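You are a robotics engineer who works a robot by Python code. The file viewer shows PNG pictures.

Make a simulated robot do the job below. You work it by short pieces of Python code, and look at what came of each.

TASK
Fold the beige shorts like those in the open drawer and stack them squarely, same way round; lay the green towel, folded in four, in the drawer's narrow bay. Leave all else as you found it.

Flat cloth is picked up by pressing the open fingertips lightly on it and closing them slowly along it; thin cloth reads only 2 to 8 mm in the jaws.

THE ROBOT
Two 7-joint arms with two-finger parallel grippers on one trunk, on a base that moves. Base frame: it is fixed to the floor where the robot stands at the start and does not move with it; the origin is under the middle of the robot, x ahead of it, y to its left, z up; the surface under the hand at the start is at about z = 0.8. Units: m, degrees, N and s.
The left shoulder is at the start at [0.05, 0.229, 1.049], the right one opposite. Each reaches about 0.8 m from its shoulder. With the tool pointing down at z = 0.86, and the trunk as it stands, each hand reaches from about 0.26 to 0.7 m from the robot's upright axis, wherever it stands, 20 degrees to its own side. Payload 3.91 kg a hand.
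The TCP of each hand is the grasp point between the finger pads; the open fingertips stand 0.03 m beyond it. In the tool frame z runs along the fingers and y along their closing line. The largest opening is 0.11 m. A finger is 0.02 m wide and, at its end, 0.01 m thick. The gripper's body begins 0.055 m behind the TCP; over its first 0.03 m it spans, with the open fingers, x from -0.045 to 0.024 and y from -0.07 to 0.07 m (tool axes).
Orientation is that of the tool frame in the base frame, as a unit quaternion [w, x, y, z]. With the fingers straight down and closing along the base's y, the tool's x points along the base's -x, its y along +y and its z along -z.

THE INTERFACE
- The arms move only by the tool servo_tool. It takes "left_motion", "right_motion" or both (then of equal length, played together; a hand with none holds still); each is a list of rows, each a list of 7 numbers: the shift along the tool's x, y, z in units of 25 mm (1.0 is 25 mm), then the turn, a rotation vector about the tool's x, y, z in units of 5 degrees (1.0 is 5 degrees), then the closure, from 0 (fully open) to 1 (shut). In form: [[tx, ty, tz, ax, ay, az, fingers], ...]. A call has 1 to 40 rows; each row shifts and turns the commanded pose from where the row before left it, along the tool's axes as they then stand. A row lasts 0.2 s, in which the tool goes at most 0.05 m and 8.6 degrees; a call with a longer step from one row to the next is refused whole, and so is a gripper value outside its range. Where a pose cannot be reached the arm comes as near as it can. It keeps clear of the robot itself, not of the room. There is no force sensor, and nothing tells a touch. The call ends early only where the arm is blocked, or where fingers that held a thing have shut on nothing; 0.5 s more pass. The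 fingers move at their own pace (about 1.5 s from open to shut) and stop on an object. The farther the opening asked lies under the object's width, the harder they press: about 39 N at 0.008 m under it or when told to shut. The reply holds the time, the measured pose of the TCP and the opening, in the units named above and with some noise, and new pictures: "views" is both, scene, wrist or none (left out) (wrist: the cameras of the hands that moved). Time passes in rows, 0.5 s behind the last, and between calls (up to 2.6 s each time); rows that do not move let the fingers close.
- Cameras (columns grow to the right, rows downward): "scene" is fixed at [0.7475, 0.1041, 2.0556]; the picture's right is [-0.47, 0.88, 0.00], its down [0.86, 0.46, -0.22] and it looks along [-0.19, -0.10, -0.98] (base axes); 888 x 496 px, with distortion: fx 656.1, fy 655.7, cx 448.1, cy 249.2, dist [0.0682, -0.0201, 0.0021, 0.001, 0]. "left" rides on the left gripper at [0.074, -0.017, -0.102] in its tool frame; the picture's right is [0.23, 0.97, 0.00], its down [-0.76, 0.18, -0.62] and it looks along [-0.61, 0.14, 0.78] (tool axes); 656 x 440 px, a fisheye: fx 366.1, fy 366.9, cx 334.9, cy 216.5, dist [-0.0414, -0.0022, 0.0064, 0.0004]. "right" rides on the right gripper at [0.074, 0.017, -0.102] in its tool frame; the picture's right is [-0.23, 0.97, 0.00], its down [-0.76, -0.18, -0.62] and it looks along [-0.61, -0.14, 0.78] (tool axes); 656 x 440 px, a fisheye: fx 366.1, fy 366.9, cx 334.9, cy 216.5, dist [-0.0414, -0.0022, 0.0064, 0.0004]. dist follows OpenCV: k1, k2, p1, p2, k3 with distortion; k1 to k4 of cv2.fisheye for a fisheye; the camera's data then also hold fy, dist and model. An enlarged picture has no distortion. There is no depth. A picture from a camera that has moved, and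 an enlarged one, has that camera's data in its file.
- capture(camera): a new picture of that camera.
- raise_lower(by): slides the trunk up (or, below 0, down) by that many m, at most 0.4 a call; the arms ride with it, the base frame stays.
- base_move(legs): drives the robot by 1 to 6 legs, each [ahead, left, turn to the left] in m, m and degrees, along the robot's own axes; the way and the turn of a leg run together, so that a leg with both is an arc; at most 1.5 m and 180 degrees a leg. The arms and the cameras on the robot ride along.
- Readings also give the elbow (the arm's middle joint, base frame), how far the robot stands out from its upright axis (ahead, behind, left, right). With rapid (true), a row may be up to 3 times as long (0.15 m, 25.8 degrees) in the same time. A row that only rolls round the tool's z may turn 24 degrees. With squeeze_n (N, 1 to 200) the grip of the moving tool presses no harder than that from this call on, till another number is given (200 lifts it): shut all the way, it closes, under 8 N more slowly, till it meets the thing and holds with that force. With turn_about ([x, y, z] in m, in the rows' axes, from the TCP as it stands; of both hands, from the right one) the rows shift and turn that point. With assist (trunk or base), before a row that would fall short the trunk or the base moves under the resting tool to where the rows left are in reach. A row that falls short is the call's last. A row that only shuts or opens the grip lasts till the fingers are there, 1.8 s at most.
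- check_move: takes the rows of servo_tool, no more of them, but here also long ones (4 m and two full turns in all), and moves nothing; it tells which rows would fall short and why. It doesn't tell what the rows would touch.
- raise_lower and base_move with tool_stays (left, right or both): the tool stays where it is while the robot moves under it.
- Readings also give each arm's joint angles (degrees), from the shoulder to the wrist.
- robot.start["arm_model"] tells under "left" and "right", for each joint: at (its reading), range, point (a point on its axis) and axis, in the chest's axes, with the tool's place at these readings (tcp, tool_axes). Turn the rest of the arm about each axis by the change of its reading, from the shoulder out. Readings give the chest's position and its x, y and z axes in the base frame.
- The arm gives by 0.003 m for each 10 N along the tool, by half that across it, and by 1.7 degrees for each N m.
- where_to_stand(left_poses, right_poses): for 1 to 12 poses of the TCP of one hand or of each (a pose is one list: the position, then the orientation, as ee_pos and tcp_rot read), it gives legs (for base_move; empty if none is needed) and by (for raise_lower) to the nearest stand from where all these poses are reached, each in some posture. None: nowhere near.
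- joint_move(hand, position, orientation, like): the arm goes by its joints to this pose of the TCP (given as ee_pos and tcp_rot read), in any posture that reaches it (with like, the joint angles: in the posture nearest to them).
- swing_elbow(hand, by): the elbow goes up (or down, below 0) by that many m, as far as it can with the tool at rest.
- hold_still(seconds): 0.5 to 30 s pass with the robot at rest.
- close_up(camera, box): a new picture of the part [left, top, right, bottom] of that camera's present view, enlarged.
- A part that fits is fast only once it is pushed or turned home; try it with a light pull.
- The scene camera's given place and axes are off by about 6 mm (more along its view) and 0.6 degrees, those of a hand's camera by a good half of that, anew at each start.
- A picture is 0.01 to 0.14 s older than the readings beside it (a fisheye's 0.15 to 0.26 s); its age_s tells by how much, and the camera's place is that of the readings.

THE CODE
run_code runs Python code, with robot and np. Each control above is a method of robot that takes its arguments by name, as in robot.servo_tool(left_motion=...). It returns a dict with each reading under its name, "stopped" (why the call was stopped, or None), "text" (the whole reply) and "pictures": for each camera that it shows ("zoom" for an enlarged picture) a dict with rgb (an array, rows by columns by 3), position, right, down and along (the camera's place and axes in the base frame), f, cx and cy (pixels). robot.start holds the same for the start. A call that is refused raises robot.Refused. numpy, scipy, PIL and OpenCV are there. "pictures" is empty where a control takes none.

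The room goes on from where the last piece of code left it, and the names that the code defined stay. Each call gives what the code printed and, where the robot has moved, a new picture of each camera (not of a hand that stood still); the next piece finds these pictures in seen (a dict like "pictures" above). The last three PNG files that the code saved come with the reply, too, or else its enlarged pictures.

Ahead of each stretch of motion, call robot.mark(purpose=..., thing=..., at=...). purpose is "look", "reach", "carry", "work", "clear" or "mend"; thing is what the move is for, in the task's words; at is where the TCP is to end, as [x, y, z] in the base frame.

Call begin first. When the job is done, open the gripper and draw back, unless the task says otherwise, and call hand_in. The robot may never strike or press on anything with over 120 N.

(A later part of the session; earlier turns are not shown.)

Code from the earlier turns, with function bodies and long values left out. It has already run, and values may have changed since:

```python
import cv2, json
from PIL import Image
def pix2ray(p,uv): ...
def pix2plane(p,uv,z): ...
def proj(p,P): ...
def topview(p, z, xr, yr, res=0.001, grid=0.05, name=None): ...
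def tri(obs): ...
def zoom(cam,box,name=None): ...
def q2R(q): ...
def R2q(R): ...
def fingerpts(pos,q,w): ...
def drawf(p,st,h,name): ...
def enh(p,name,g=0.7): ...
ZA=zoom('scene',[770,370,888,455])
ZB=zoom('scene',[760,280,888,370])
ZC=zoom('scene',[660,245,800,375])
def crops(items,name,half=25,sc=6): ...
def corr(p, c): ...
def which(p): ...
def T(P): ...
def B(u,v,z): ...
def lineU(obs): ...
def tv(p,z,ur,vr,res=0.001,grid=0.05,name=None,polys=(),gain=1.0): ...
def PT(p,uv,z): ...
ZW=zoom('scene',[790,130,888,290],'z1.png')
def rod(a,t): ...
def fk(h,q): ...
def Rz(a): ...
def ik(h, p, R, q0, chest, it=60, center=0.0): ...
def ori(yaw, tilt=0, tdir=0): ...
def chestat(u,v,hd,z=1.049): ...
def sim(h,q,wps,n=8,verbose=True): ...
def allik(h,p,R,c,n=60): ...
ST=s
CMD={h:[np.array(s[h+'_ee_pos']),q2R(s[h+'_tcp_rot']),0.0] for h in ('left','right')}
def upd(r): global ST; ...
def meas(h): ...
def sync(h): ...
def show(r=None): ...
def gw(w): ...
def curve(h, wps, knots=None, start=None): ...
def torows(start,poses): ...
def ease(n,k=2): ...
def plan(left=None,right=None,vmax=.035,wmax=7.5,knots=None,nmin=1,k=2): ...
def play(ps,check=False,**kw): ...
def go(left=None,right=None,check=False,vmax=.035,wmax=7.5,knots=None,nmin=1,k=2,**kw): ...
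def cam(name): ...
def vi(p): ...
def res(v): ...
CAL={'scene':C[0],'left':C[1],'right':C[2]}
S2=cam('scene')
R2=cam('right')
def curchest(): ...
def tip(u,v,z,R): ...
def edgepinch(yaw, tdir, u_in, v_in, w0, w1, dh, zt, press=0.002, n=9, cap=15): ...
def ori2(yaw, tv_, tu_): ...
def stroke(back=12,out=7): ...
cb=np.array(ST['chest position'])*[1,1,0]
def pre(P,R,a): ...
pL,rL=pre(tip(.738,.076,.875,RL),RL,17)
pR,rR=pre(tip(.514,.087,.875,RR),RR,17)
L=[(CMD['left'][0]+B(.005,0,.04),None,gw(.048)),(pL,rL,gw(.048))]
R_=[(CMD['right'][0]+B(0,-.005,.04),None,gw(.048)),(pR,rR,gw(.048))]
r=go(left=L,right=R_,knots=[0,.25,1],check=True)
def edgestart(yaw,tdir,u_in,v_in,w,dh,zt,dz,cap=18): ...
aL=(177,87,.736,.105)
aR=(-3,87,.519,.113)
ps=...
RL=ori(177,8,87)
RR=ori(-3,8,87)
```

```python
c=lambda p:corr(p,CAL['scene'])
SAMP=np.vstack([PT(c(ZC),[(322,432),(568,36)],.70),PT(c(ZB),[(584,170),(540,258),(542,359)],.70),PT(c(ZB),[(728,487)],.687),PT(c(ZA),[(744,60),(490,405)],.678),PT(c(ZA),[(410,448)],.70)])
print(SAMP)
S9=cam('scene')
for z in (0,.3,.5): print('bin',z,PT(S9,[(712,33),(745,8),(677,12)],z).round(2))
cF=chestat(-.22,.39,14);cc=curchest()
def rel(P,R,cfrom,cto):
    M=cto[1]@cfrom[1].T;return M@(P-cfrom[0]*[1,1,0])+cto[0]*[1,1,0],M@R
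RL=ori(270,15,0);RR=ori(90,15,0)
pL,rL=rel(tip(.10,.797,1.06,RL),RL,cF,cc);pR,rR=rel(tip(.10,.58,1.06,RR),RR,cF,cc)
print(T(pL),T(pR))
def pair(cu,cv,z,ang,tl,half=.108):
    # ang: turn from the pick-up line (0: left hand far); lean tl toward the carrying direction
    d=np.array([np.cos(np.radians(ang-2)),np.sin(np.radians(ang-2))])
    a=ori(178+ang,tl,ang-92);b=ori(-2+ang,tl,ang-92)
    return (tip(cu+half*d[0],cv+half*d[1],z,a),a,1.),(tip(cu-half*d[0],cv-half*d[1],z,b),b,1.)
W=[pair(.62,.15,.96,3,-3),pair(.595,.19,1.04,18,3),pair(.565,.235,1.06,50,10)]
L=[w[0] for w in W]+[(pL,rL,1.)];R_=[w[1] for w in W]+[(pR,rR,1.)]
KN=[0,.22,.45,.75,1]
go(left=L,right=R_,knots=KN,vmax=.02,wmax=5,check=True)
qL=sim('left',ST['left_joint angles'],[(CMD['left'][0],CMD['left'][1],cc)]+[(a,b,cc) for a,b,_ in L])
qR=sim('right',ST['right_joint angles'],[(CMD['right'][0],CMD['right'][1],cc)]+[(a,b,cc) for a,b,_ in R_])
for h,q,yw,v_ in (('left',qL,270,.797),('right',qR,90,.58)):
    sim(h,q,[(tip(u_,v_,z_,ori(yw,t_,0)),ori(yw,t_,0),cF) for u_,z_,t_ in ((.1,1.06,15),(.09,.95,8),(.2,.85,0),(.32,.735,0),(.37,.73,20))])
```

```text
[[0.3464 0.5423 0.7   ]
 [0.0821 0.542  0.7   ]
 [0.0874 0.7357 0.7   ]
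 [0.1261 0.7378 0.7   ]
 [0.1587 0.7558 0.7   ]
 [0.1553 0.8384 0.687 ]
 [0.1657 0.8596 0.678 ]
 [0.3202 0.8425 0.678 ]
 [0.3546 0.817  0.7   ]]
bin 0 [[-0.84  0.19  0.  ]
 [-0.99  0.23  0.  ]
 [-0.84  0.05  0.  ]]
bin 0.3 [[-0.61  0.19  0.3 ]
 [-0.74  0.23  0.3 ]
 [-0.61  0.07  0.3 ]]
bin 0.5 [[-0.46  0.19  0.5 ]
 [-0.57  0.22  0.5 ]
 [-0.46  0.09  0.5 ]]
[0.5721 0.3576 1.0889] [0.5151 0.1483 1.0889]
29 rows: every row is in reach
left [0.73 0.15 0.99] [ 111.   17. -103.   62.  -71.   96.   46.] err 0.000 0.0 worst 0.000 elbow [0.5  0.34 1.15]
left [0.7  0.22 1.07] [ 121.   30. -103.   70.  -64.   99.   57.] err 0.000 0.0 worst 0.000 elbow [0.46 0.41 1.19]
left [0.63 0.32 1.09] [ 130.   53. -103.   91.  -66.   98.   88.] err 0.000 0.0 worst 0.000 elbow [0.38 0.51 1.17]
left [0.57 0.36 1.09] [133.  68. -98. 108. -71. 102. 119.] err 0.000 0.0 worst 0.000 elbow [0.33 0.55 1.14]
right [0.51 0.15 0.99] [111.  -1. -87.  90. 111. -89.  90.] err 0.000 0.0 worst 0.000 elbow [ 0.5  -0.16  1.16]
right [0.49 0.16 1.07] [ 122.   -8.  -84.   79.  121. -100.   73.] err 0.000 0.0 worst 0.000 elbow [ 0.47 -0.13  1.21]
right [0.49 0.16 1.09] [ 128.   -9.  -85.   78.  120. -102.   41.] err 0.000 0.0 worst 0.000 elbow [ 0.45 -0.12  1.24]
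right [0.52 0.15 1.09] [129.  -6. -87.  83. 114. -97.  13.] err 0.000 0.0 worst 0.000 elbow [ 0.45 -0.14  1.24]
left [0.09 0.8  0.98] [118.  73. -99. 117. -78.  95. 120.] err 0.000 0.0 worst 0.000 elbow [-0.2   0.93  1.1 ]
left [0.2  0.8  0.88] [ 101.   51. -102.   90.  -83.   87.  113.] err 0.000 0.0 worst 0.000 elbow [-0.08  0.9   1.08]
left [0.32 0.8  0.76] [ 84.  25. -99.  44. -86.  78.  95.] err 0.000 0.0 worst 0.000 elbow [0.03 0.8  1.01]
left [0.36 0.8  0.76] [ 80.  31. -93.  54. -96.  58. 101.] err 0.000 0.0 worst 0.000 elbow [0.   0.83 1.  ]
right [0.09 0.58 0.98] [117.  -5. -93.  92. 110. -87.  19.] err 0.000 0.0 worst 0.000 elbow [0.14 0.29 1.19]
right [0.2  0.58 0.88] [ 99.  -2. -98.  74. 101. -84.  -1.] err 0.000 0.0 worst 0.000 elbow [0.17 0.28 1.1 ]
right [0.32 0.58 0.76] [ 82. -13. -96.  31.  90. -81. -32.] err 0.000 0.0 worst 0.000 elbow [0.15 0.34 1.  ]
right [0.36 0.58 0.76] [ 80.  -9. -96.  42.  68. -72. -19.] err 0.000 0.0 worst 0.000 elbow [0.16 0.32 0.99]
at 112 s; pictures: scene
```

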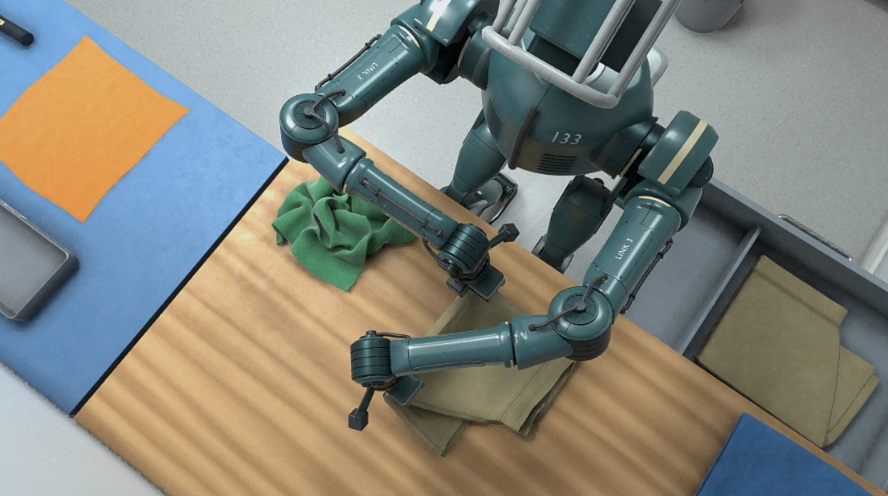

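```python
robot.mark(purpose='carry',thing='folded beige shorts',at=list(B(.10,.69,1.09)))
go(left=L,right=R_,knots=KN,vmax=.02,wmax=5);show()
print('wall foot/top of baseboard',PT(c(ZW),[(750,418),(885,182)],0),PT(c(ZW),[(795,447),(887,285)],.08), PT(c(ZW),[(795,447),(887,285)],.12))
```

```text
t 118.4 stopped None base [0.17, 0.0234, -8.6] chest z 1.0477 out [0.45, 0.3, 0.57, 0.3]
  left [0.5713 0.3564 1.0896] err mm [-0.9 -1.2  0.7] deg 0.2 w 0.0078 [140.3, 66.9, -106.7, 107.8, -69.0, 99.1, 117.6] elb [0.32 0.55 1.15]
  right [0.5149 0.1494 1.0899] err mm [-0.2  1.1  1. ] deg 0.2 w 0.0073 [126.5, -6.1, -84.1, 82.1, 111.2, -99.5, 13.8] elb [ 0.45 -0.14  1.23]
wall foot/top of baseboard [[-0.3942  0.9722  0.    ]
 [-0.7014  0.9693  0.    ]] [[-0.3501  0.9908  0.08  ]
 [-0.5499  0.9893  0.08  ]] [[-0.3283  0.9748  0.12  ]
 [-0.524   0.9733  0.12  ]]
at 119 s; pictures: scene, right, left
```

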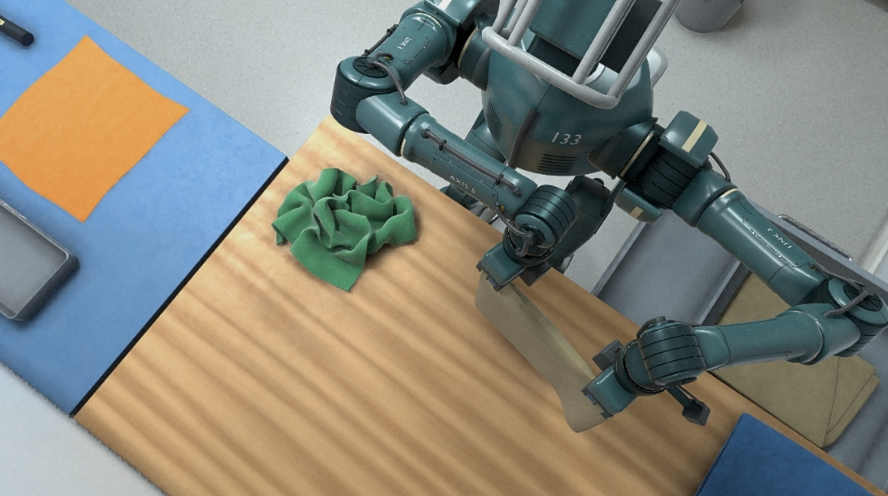

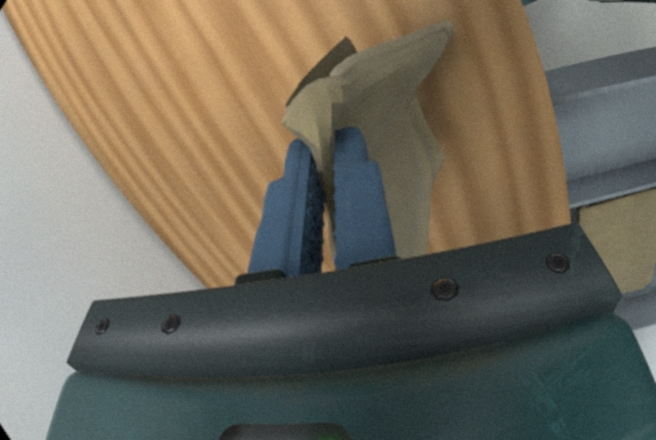

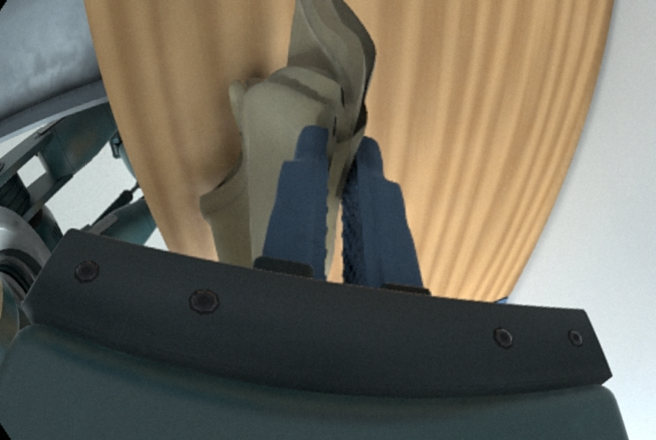

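```python
def up(p,box,sc,name):
    l,t,r,b=box;im=cv2.resize(p['rgb'][t:b,l:r],None,fx=sc,fy=sc,interpolation=cv2.INTER_CUBIC)
    for x in range((l//20+1)*20,r,20): cv2.line(im,(int((x-l+.5)*sc),0),(int((x-l+.5)*sc),6),(255,255,0),1);cv2.putText(im,str(x),(int((x-l)*sc)-10,18),0,.4,(255,255,0),1)
    for y in range((t//20+1)*20,b,20): cv2.line(im,(0,int((y-t+.5)*sc)),(6,int((y-t+.5)*sc)),(255,255,0),1);cv2.putText(im,str(y),(8,int((y-t)*sc)+5),0,.4,(255,255,0),1)
    Image.fromarray(im).save(name)
up(S2,(520,60,690,250),4,'z1.png');up(R2,(430,0,656,120),4,'z2.png')
zoom('left',[200,0,440,240],'z3.png');
```

```text
at 121 s; pictures: z1.png, z2.png, z3.png
```

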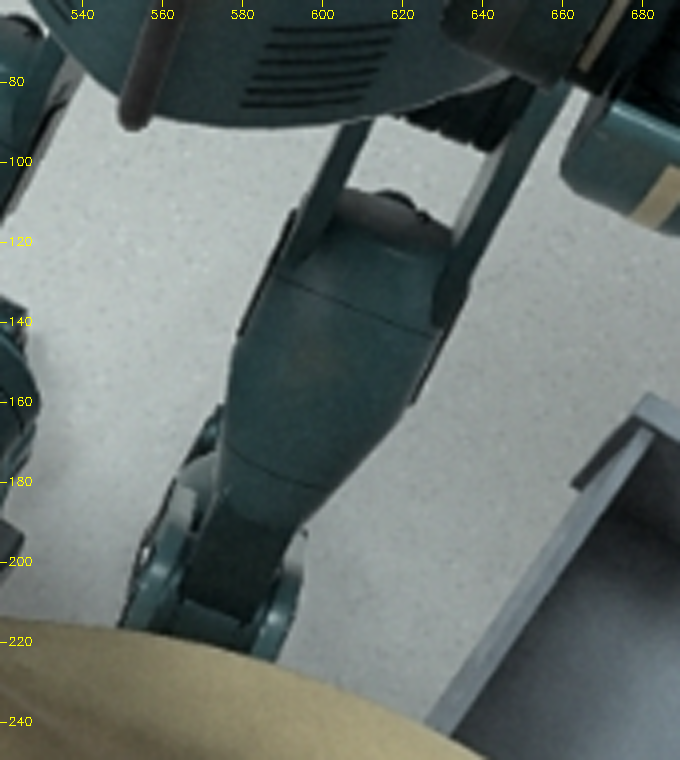

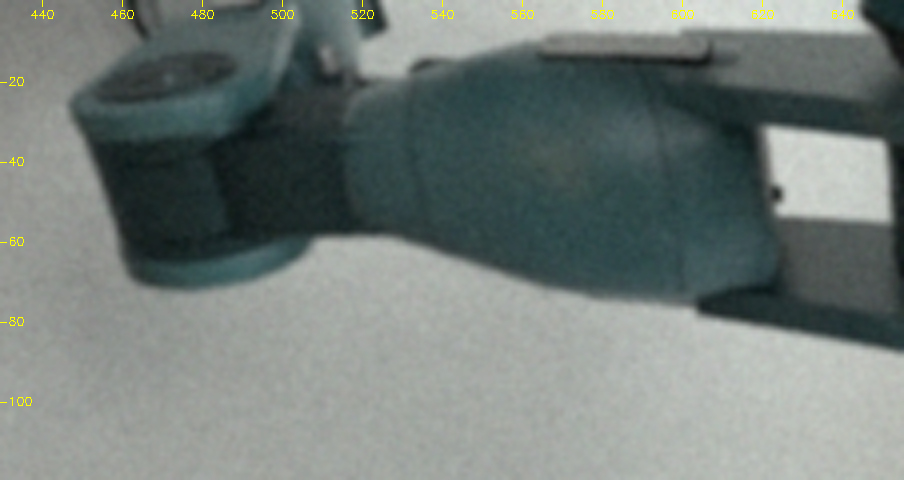

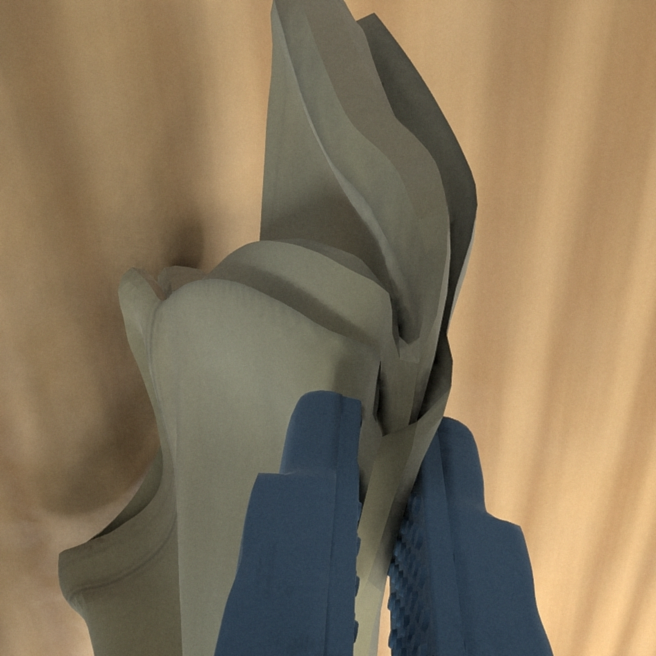

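```python
for a,b in (((607,137),(595,45)),((588,179),(534,41)),((575,212),(485,47))):
    print(tri([(S2,a),(R2,b)]))
print(robot.hold_still(seconds=0.5)['left_gripper_width'] if False else ST['left_gripper_width'])
```

```text
(array([0.0098, 0.1321, 0.6021]), [array([-0.1, -1.1]), array([-1.1,  0.8])])
(array([0.0808, 0.1412, 0.5005]), [array([ 0.3, -1.5]), array([-1.8,  0.6])])
(array([0.1546, 0.1531, 0.4363]), [array([-0.1,  0.1]), array([ 0.2, -0. ])])
0.0078
at 121 s; pictures: none, as the robot has not moved
```

```python
robot.mark(purpose='carry',thing='folded beige shorts',at=list(B(.08,.68,1.09)))
upd(robot.base_move(legs=[[-0.385,0.0,0],[0.055,0.298,19]]));sync('left');sync('right');show()
print(T(np.array(ST['chest position'])))
zoom('left',[200,0,440,240],'z3.png');
```

```text
t 126.7 stopped None base [-0.1641, 0.3801, 10.5] chest z 1.048 out [0.45, 0.3, 0.57, 0.3]
  left [0.0752 0.7797 1.09  ] err mm [0. 0. 0.] deg 0.0 w 0.0077 [140.3, 66.9, -106.7, 107.8, -69.1, 99.1, 117.6] elb [-0.23  0.88  1.15]
  right [0.0888 0.5657 1.09  ] err mm [0. 0. 0.] deg 0.0 w 0.0071 [126.5, -6.1, -84.2, 82.1, 111.2, -99.5, 13.9] elb [0.12 0.28 1.23]
[-0.2102  0.3549  1.048 ]
at 127 s; pictures: scene, right, left, z3.png
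```

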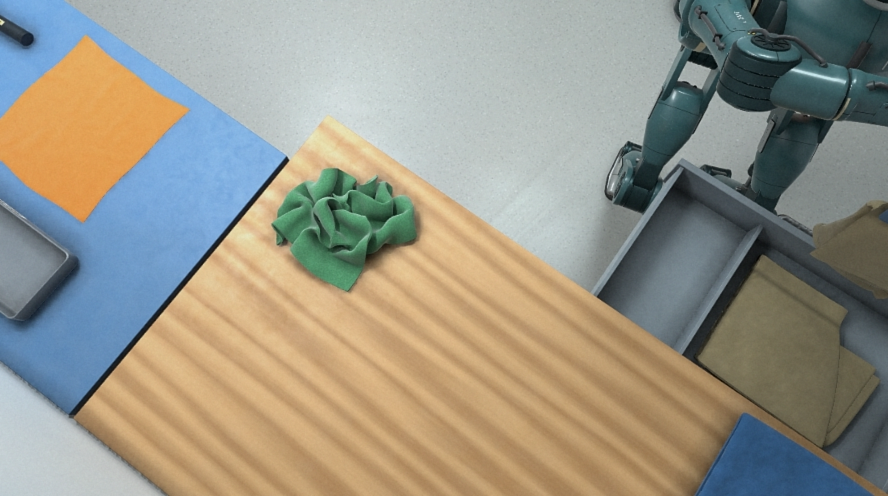

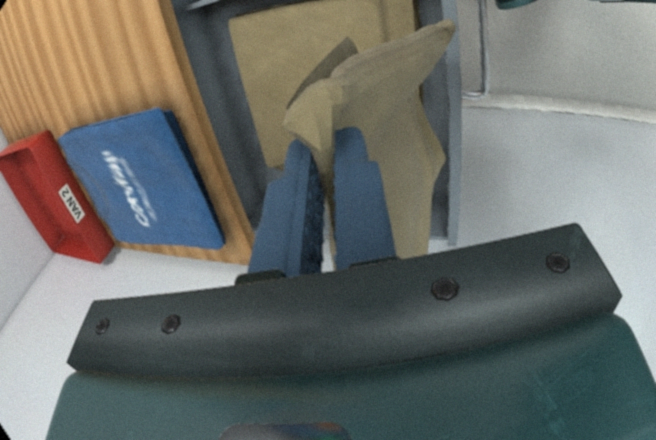

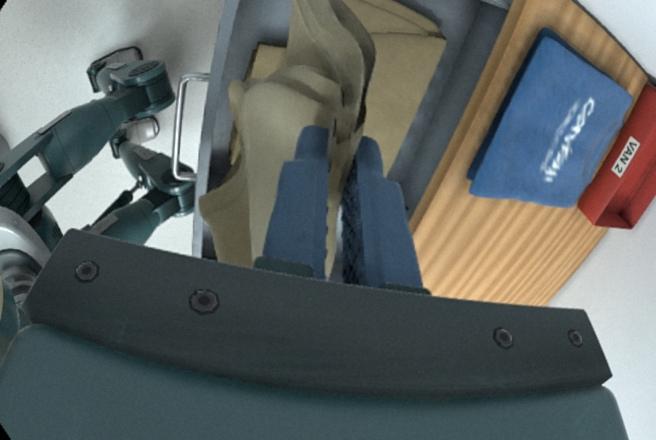

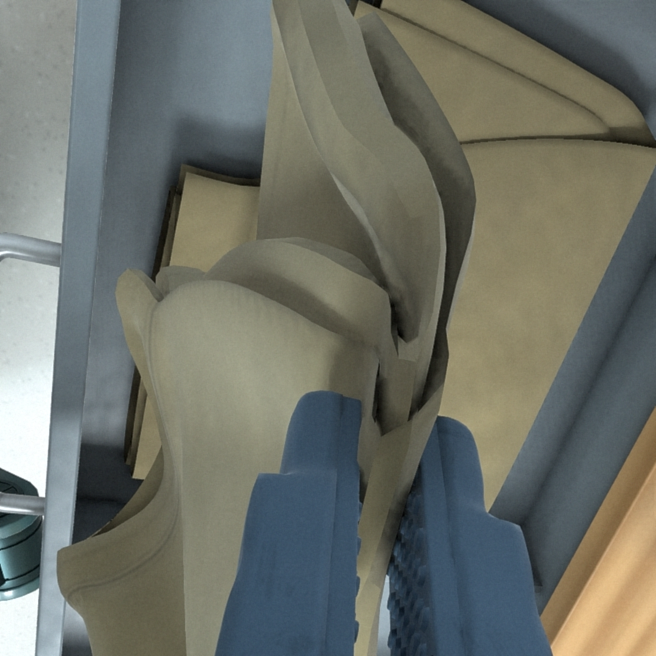

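```python
S10=cam('scene');L10=cam('left');R10=cam('right')
p=zoom('scene',[790,180,888,320]);ZS10=c(p);Image.fromarray(p['rgb']).save('z1.png')
print('sample by right cam: fold-right',PT(R10,[(229,19)],.70),' by left: fold-left, waist-left',PT(L10,[(446,39),(258,45)],.70))
print(T(tri([(R10,(229,19)),(c(ZC),(322,432))])[0]),T(tri([(L10,(446,39)),(c(ZA),(410,448))])[0]),T(tri([(L10,(258,45)),(c(ZB),(584,170))])[0]))
p=zoom('right',[270,0,480,210]);ZR10=corr(p,CAL['right']);Image.fromarray(p['rgb']).save('z2.png')
tv(L10,.70,(-0.05,0.45),(0.45,1.0),res=0.0007,name='t1.png');
```

```text
sample by right cam: fold-right [[0.3465 0.538  0.7   ]]  by left: fold-left, waist-left [[0.3497 0.8121 0.7   ]
 [0.0826 0.7335 0.7   ]]
[0.3464 0.5399 0.7011] [0.3529 0.8147 0.6984] [0.0846 0.7348 0.6982]
at 130 s; pictures: z1.png, z2.png, t1.png
```

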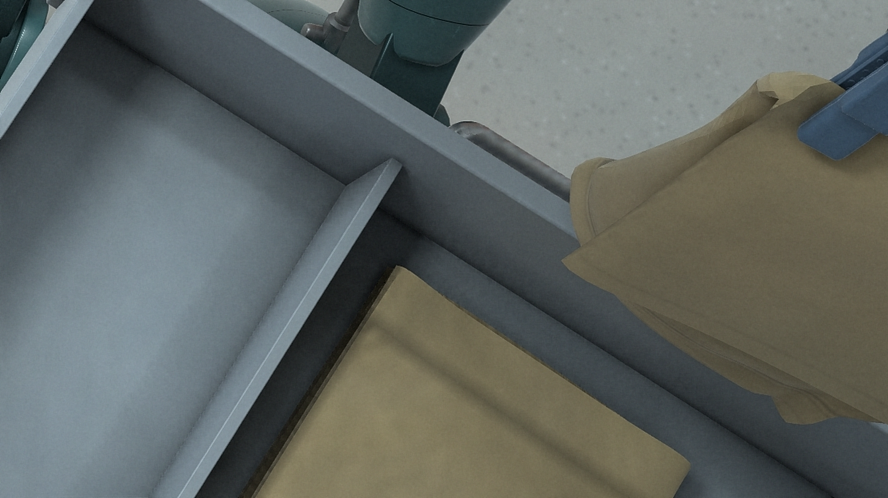

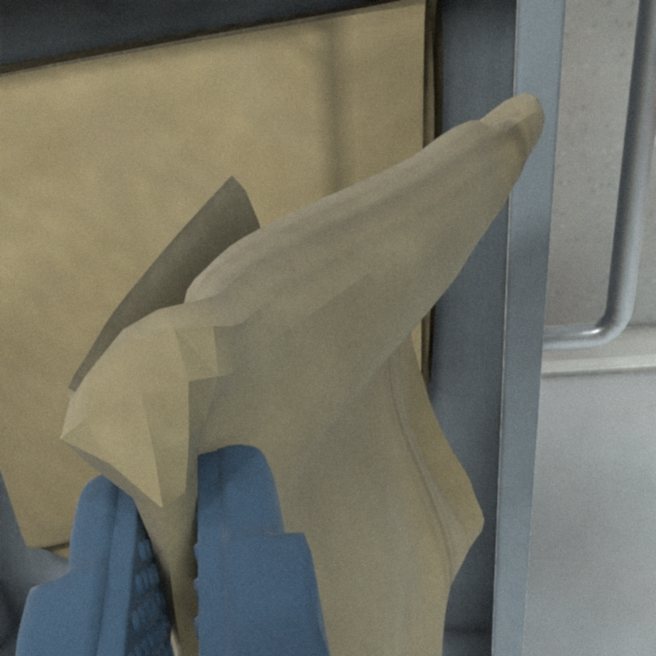

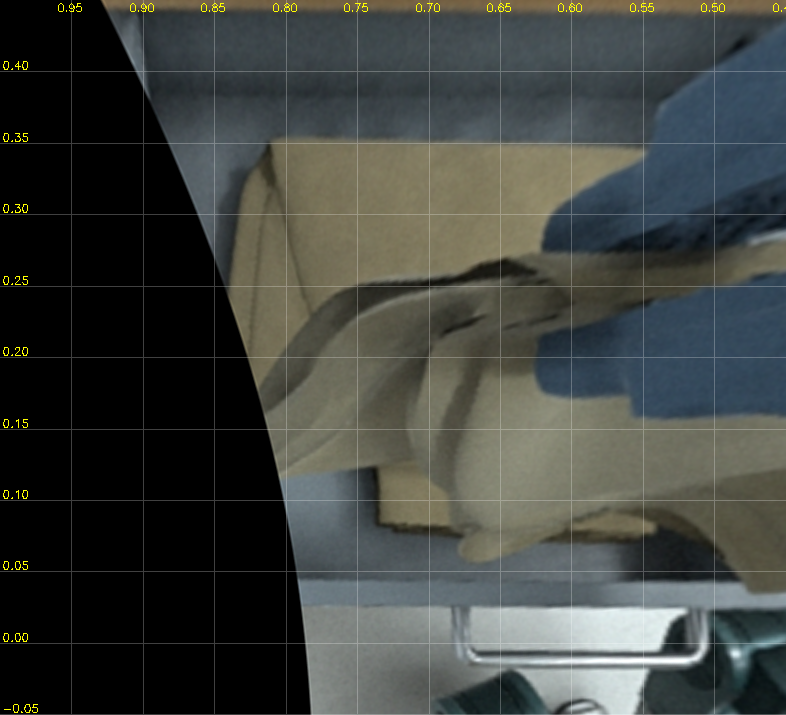

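```python
for n,o_ in (('hem right',[(ZR10,(233,177)),(ZS10,(563,261))]),('waist right',[(ZR10,(535,100)),(ZS10,(572,178))]),('nose right',[(ZR10,(62,438)),(ZS10,(776,96))]),('waist left',[(L10,(231,84)),(ZS10,(790,422))])):
    X,r=tri(o_);print(n,T(X),r)
for h in CMD: print(h,'tips',T(CMD[h][0]+.03*CMD[h][1][:,2]))
print(PT(L10,[(231,84),(201,200)],.82),PT(ZR10,[(535,100),(482,525)],.82))
```

```text
hem right [0.1244 0.5559 0.8937] [array([-0.2, 10.9]), array([-5.4, -3.3])]
waist right [0.0392 0.5621 0.8146] [array([-2.5, 10.7]), array([-5. , -3.7])]
nose right [0.1036 0.5408 1.0804] [array([-0.7, -3.2]), array([0.9, 0.3])]
waist left [0.0664 0.7194 0.7983] [array([15. , -8.3]), array([ -2.1, -34.6])]
left tips [0.0828 0.7801 1.061 ]
right tips [0.0965 0.5663 1.061 ]
[[0.0507 0.7153 0.82  ]
 [0.0338 0.5618 0.82  ]] [[0.0388 0.5581 0.82  ]
 [0.0512 0.7205 0.82  ]]
at 130 s; pictures: none, as the robot has not moved
```

```python
robot.mark(purpose='carry',thing='folded beige shorts, onto the pair in the drawer',at=list(B(.323,.68,.765)))
def lay(u_,z_,t_,du=0.0):
    a=ori(269,t_,0);b=ori(89,t_,0)
    return (tip(u_+du,.789,z_,a),a,1.),(tip(u_,.574,z_,b),b,1.)
W=[lay(.118,1.035,15,-.008),lay(.114,.947,12,-.006),lay(.133,.875,0,0)]
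L=[w[0] for w in W];R_=[w[1] for w in W]
r=go(left=L,right=R_,knots=[0,.2,.6,1],vmax=.016,check=True)
if 'every row' in r['text']:
    go(left=L,right=R_,knots=[0,.2,.6,1],vmax=.016);show()
    zoom('scene',[700,200,888,420],'z1.png')
```

```text
18 rows: every row is in reach
t 134.8 stopped None base [-0.1641, 0.3804, 10.5] chest z 1.0482 out [0.52, 0.3, 0.55, 0.3]
  left [0.1328 0.789  0.9052] err mm [-0.2 -0.   0.2] deg 0.3 w 0.0077 [117.4, 57.9, -117.4, 101.1, -76.7, 83.6, 110.3] elb [-0.15  0.88  1.12]
  right [0.133  0.5754 0.9045] err mm [-0.   1.4 -0.5] deg 0.3 w 0.0071 [103.7, -3.3, -96.6, 83.5, 104.3, -84.6, 14.0] elb [0.18 0.28 1.12]
at 135 s; pictures: scene, right, left, z1.png
```

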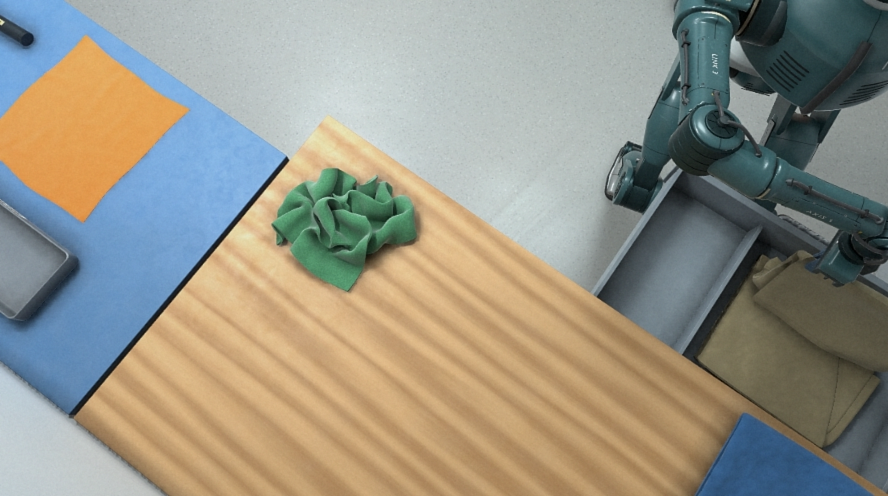

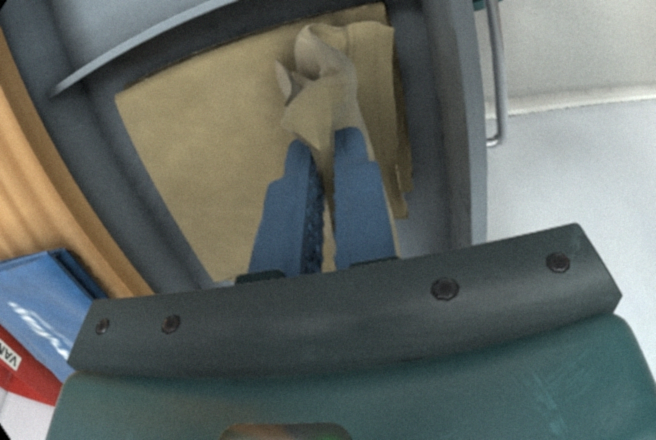

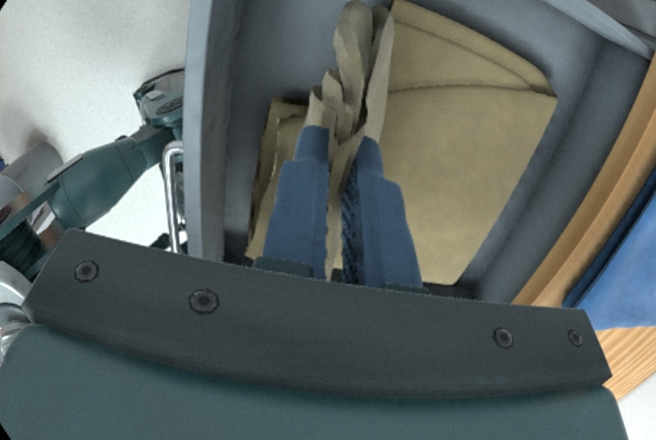

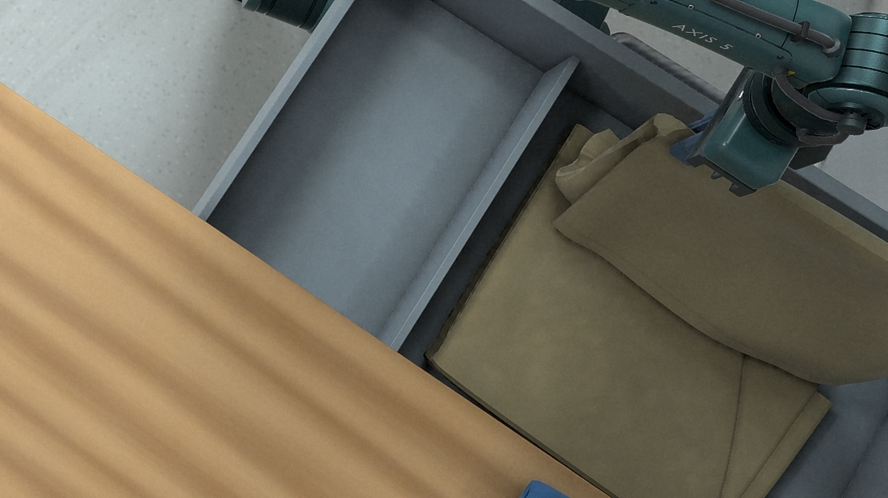

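```python
zoom('right',[250,0,430,170],'z1.png');zoom('left',[240,0,440,190],'z2.png')
tv(cam('scene'),.705,(0.0,0.45),(0.45,0.95),res=0.0006,name='t1.png',gain=1.4);
```

```text
at 135 s; pictures: z1.png, z2.png, t1.png
```

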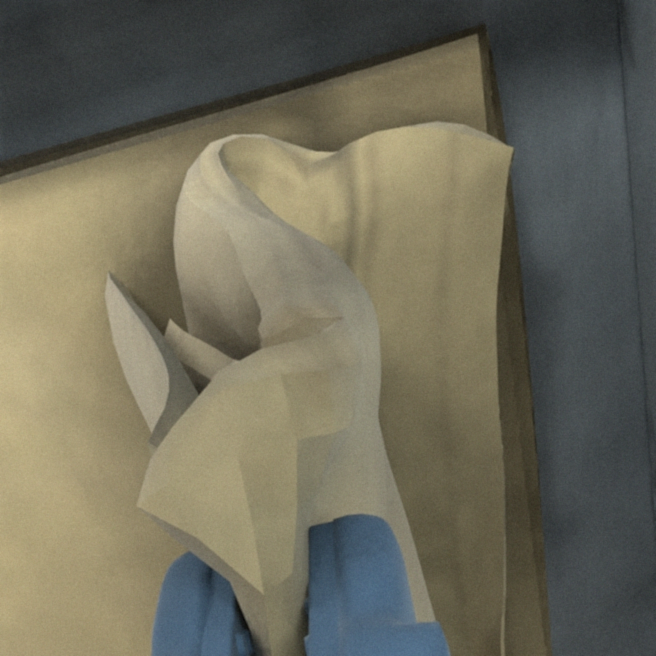

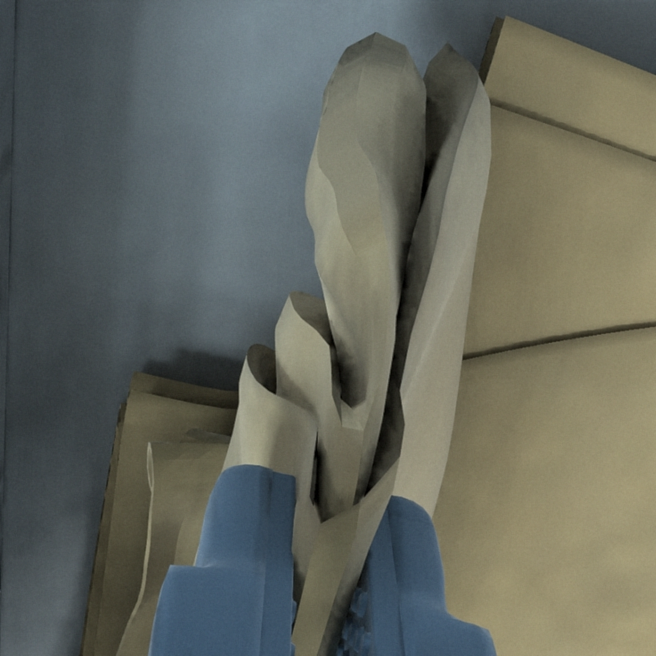

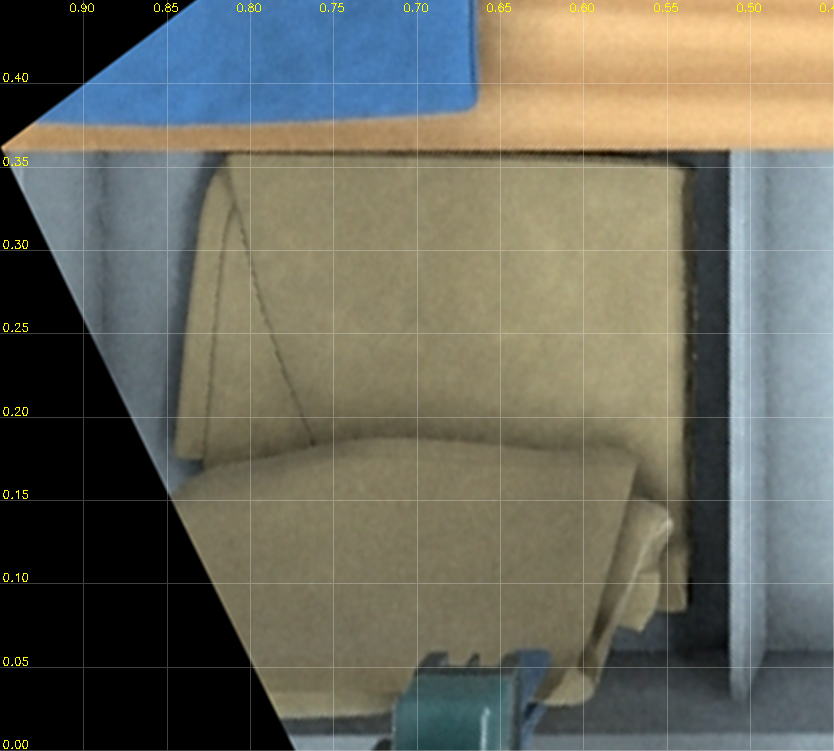

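```python
W=[lay(.168,.863,0,.001),lay(.22,.85,0,.002),lay(.28,.81,3,.004),lay(.332,.742,7,.006)]
L=[w[0] for w in W];R_=[w[1] for w in W];KN=[0,.16,.38,.66,1]
r=go(left=L,right=R_,knots=KN,vmax=.016,check=True)
if 'every row' in r['text']:
    go(left=L,right=R_,knots=KN,vmax=.016);show()
    zoom('scene',[700,200,888,420],'z1.png')
    tv(cam('scene'),.715,(0.0,0.45),(0.45,0.95),res=0.0006,name='t1.png',gain=1.4,polys=[SAMP])
```

```text
19 rows: every row is in reach
t 139.3 stopped None base [-0.1641, 0.3804, 10.5] chest z 1.0482 out [0.71, 0.3, 0.39, 0.3]
  left [0.3347 0.7884 0.7718] err mm [ 0.3 -0.6  0. ] deg 0.4 w 0.0077 [88.9, 20.9, -112.7, 40.4, -72.4, 67.6, 88.2] elb [0.02 0.77 1.03]
  right [0.3278 0.5749 0.7715] err mm [-0.5  0.9 -0.3] deg 0.3 w 0.0071 [86.0, -10.0, -105.4, 39.5, 92.5, -75.1, -20.8] elb [0.17 0.31 1.02]
at 139 s; pictures: scene, right, left, z1.png, t1.png
```

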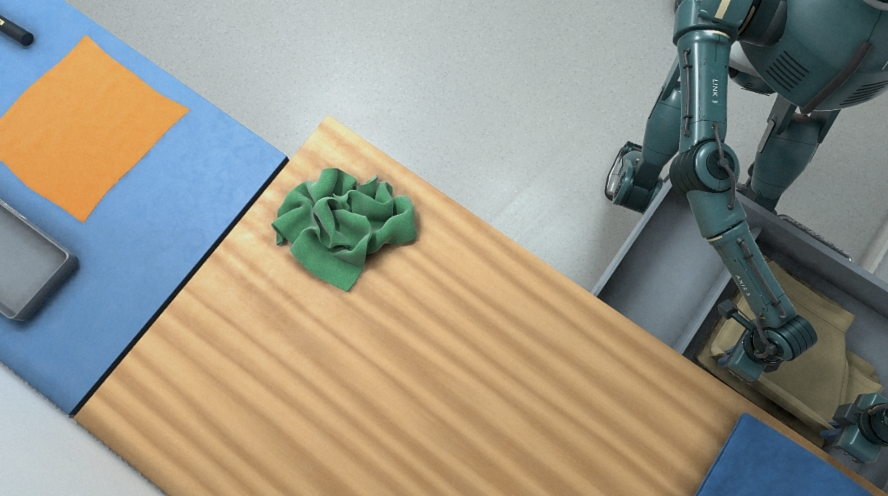

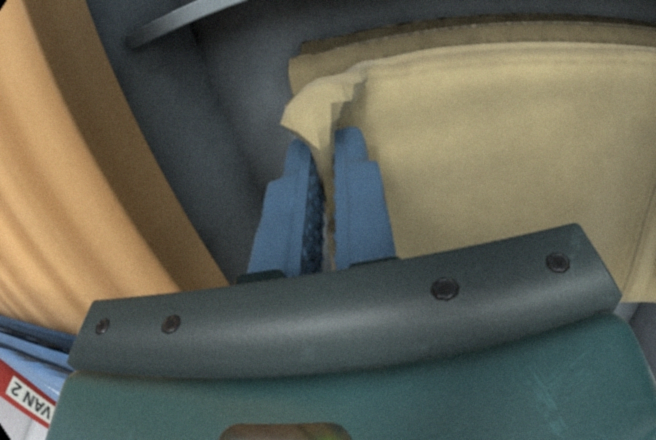

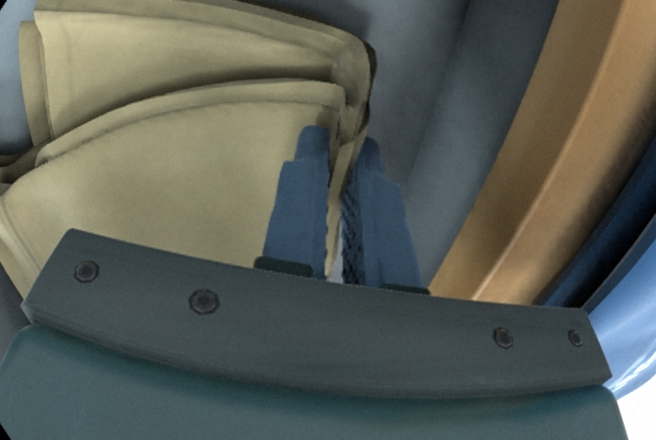

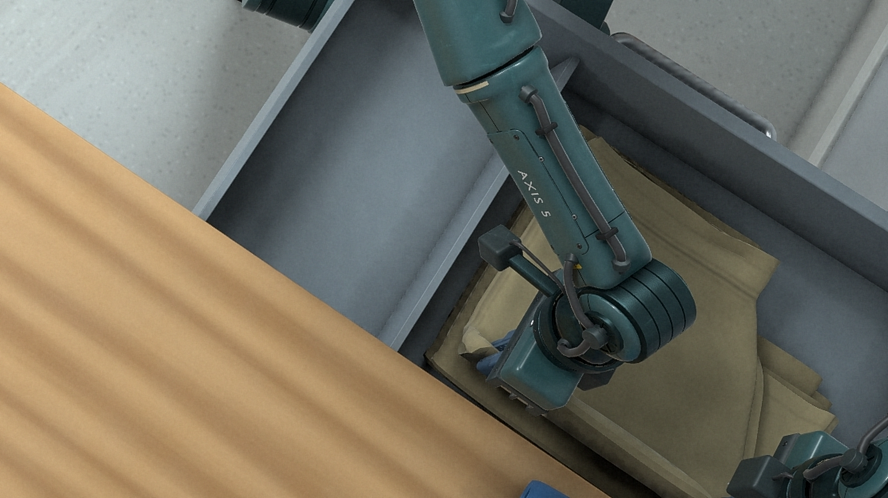

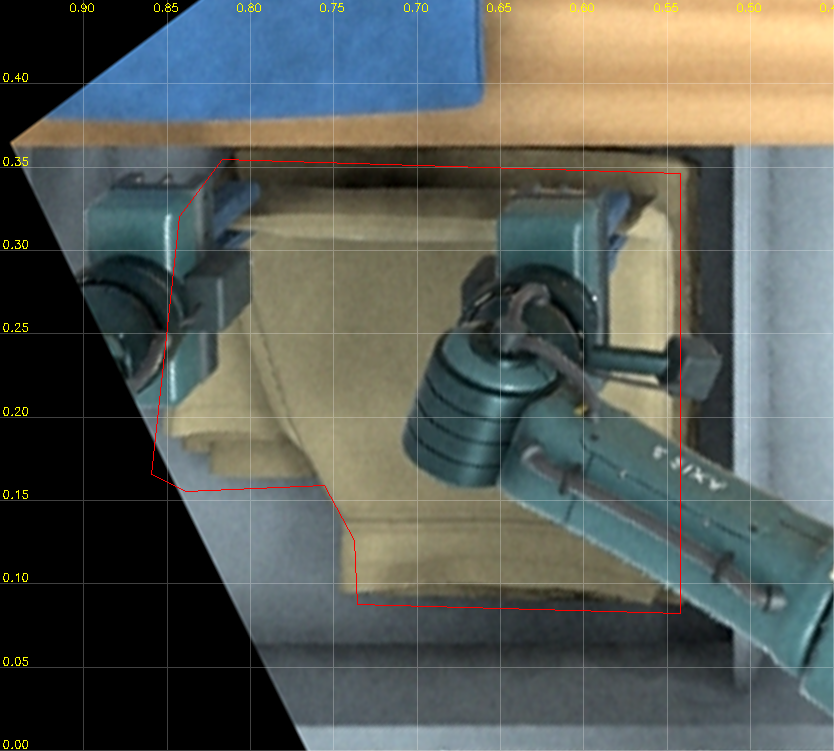

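```python
robot.mark(purpose='clear',thing='folded beige shorts',at=list(B(.34,.68,.765)))
a=lay(.334,.734,4,.006);b=lay(.338,.733,4,.006)
L=[a[0],(b[0][0],b[0][1],gw(.04))];R_=[a[1],(b[1][0],b[1][1],gw(.04))]
r=go(left=L,right=R_,knots=[0,.35,1],nmin=7,k=0,check=True)
if 'every row' in r['text']:
    go(left=L,right=R_,knots=[0,.35,1],nmin=7,k=0);show()
    zoom('scene',[700,300,888,470],'z1.png')
```

```text
7 rows: every row is in reach
t 141.2 stopped None base [-0.1641, 0.3804, 10.5] chest z 1.0482 out [0.72, 0.3, 0.34, 0.3]
  left [0.3418 0.7893 0.7632] err mm [-0.1  0.3  0.3] deg 0.1 w 0.0401 [85.6, 13.9, -111.7, 26.0, -70.6, 72.4, 81.9] elb [0.04 0.73 1.02]
  right [0.3356 0.5744 0.7627] err mm [-0.3  0.4 -0.2] deg 0.3 w 0.0398 [83.5, -13.5, -103.8, 29.1, 94.1, -76.8, -27.9] elb [0.16 0.33 1.01]
at 141 s; pictures: scene, right, left, z1.png
```

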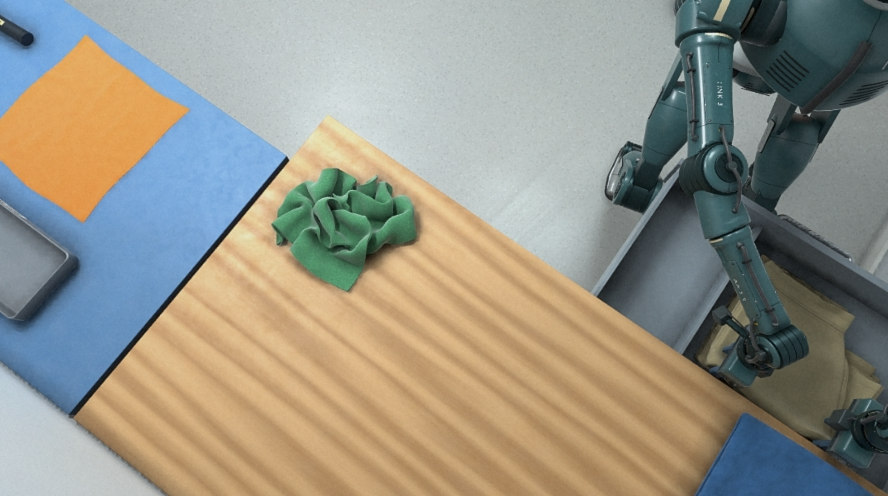

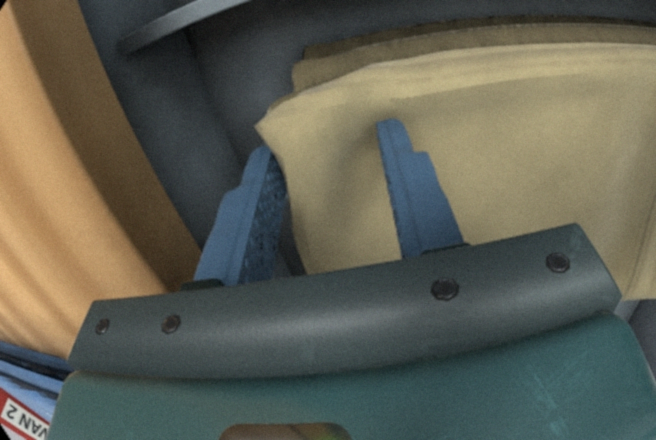

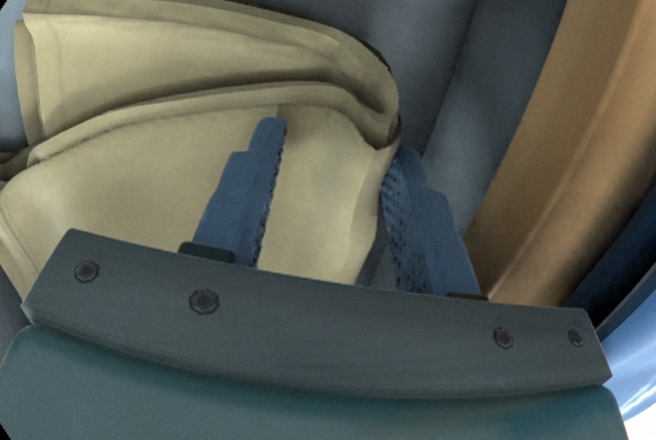

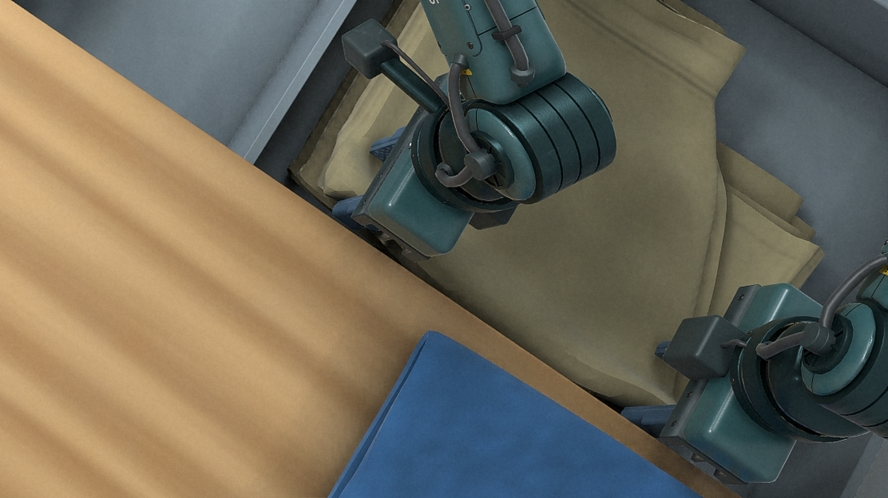

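```python
robot.mark(purpose='clear',thing='folded beige shorts',at=list(B(.22,.62,.98)))
a=lay(.34,.765,9,.005);b=lay(.325,.83,8,.004)
RL=ori(235,0,0);RR=ori(55,0,0)
L=[(a[0][0],a[0][1],gw(.04)),(b[0][0],b[0][1],gw(.04)),(B(.20,.70,.985),RL,gw(.045))]
R_=[(a[1][0],a[1][1],gw(.04)),(b[1][0],b[1][1],gw(.04)),(B(.24,.40,.985),RR,gw(.045))]
KN=[0,.2,.42,1]
r=go(left=L,right=R_,knots=KN,check=True)
if 'every row' in r['text']:
    go(left=L,right=R_,knots=KN);show()
    ZS11=c(zoom('scene',[690,240,888,470],'z1.png'))
    tv(cam('scene'),.715,(0.0,0.45),(0.45,0.95),res=0.0006,name='t1.png',gain=1.4,polys=[SAMP])
    tv(cam('left'),.715,(0.0,0.45),(0.45,0.95),res=0.0006,name='t2.png',gain=1.1,polys=[SAMP])
```

```text
17 rows: every row is in reach
t 145.2 stopped None base [-0.1641, 0.3804, 10.5] chest z 1.048 out [0.57, 0.3, 0.48, 0.42]
  left [0.1999 0.7007 0.9851] err mm [-0.1  0.7  0.1] deg 0.1 w 0.0432 [118.5, 38.8, -108.3, 88.7, -68.3, 90.9, 83.8] elb [-0.07  0.83  1.16]
  right [0.2401 0.4002 0.9851] err mm [0.1 0.2 0.1] deg 0.3 w 0.0428 [114.3, 29.0, -98.2, 96.9, 111.5, -91.5, 29.3] elb [0.19 0.1  1.16]
at 145 s; pictures: scene, right, left, z1.png, t1.png, t2.png
```

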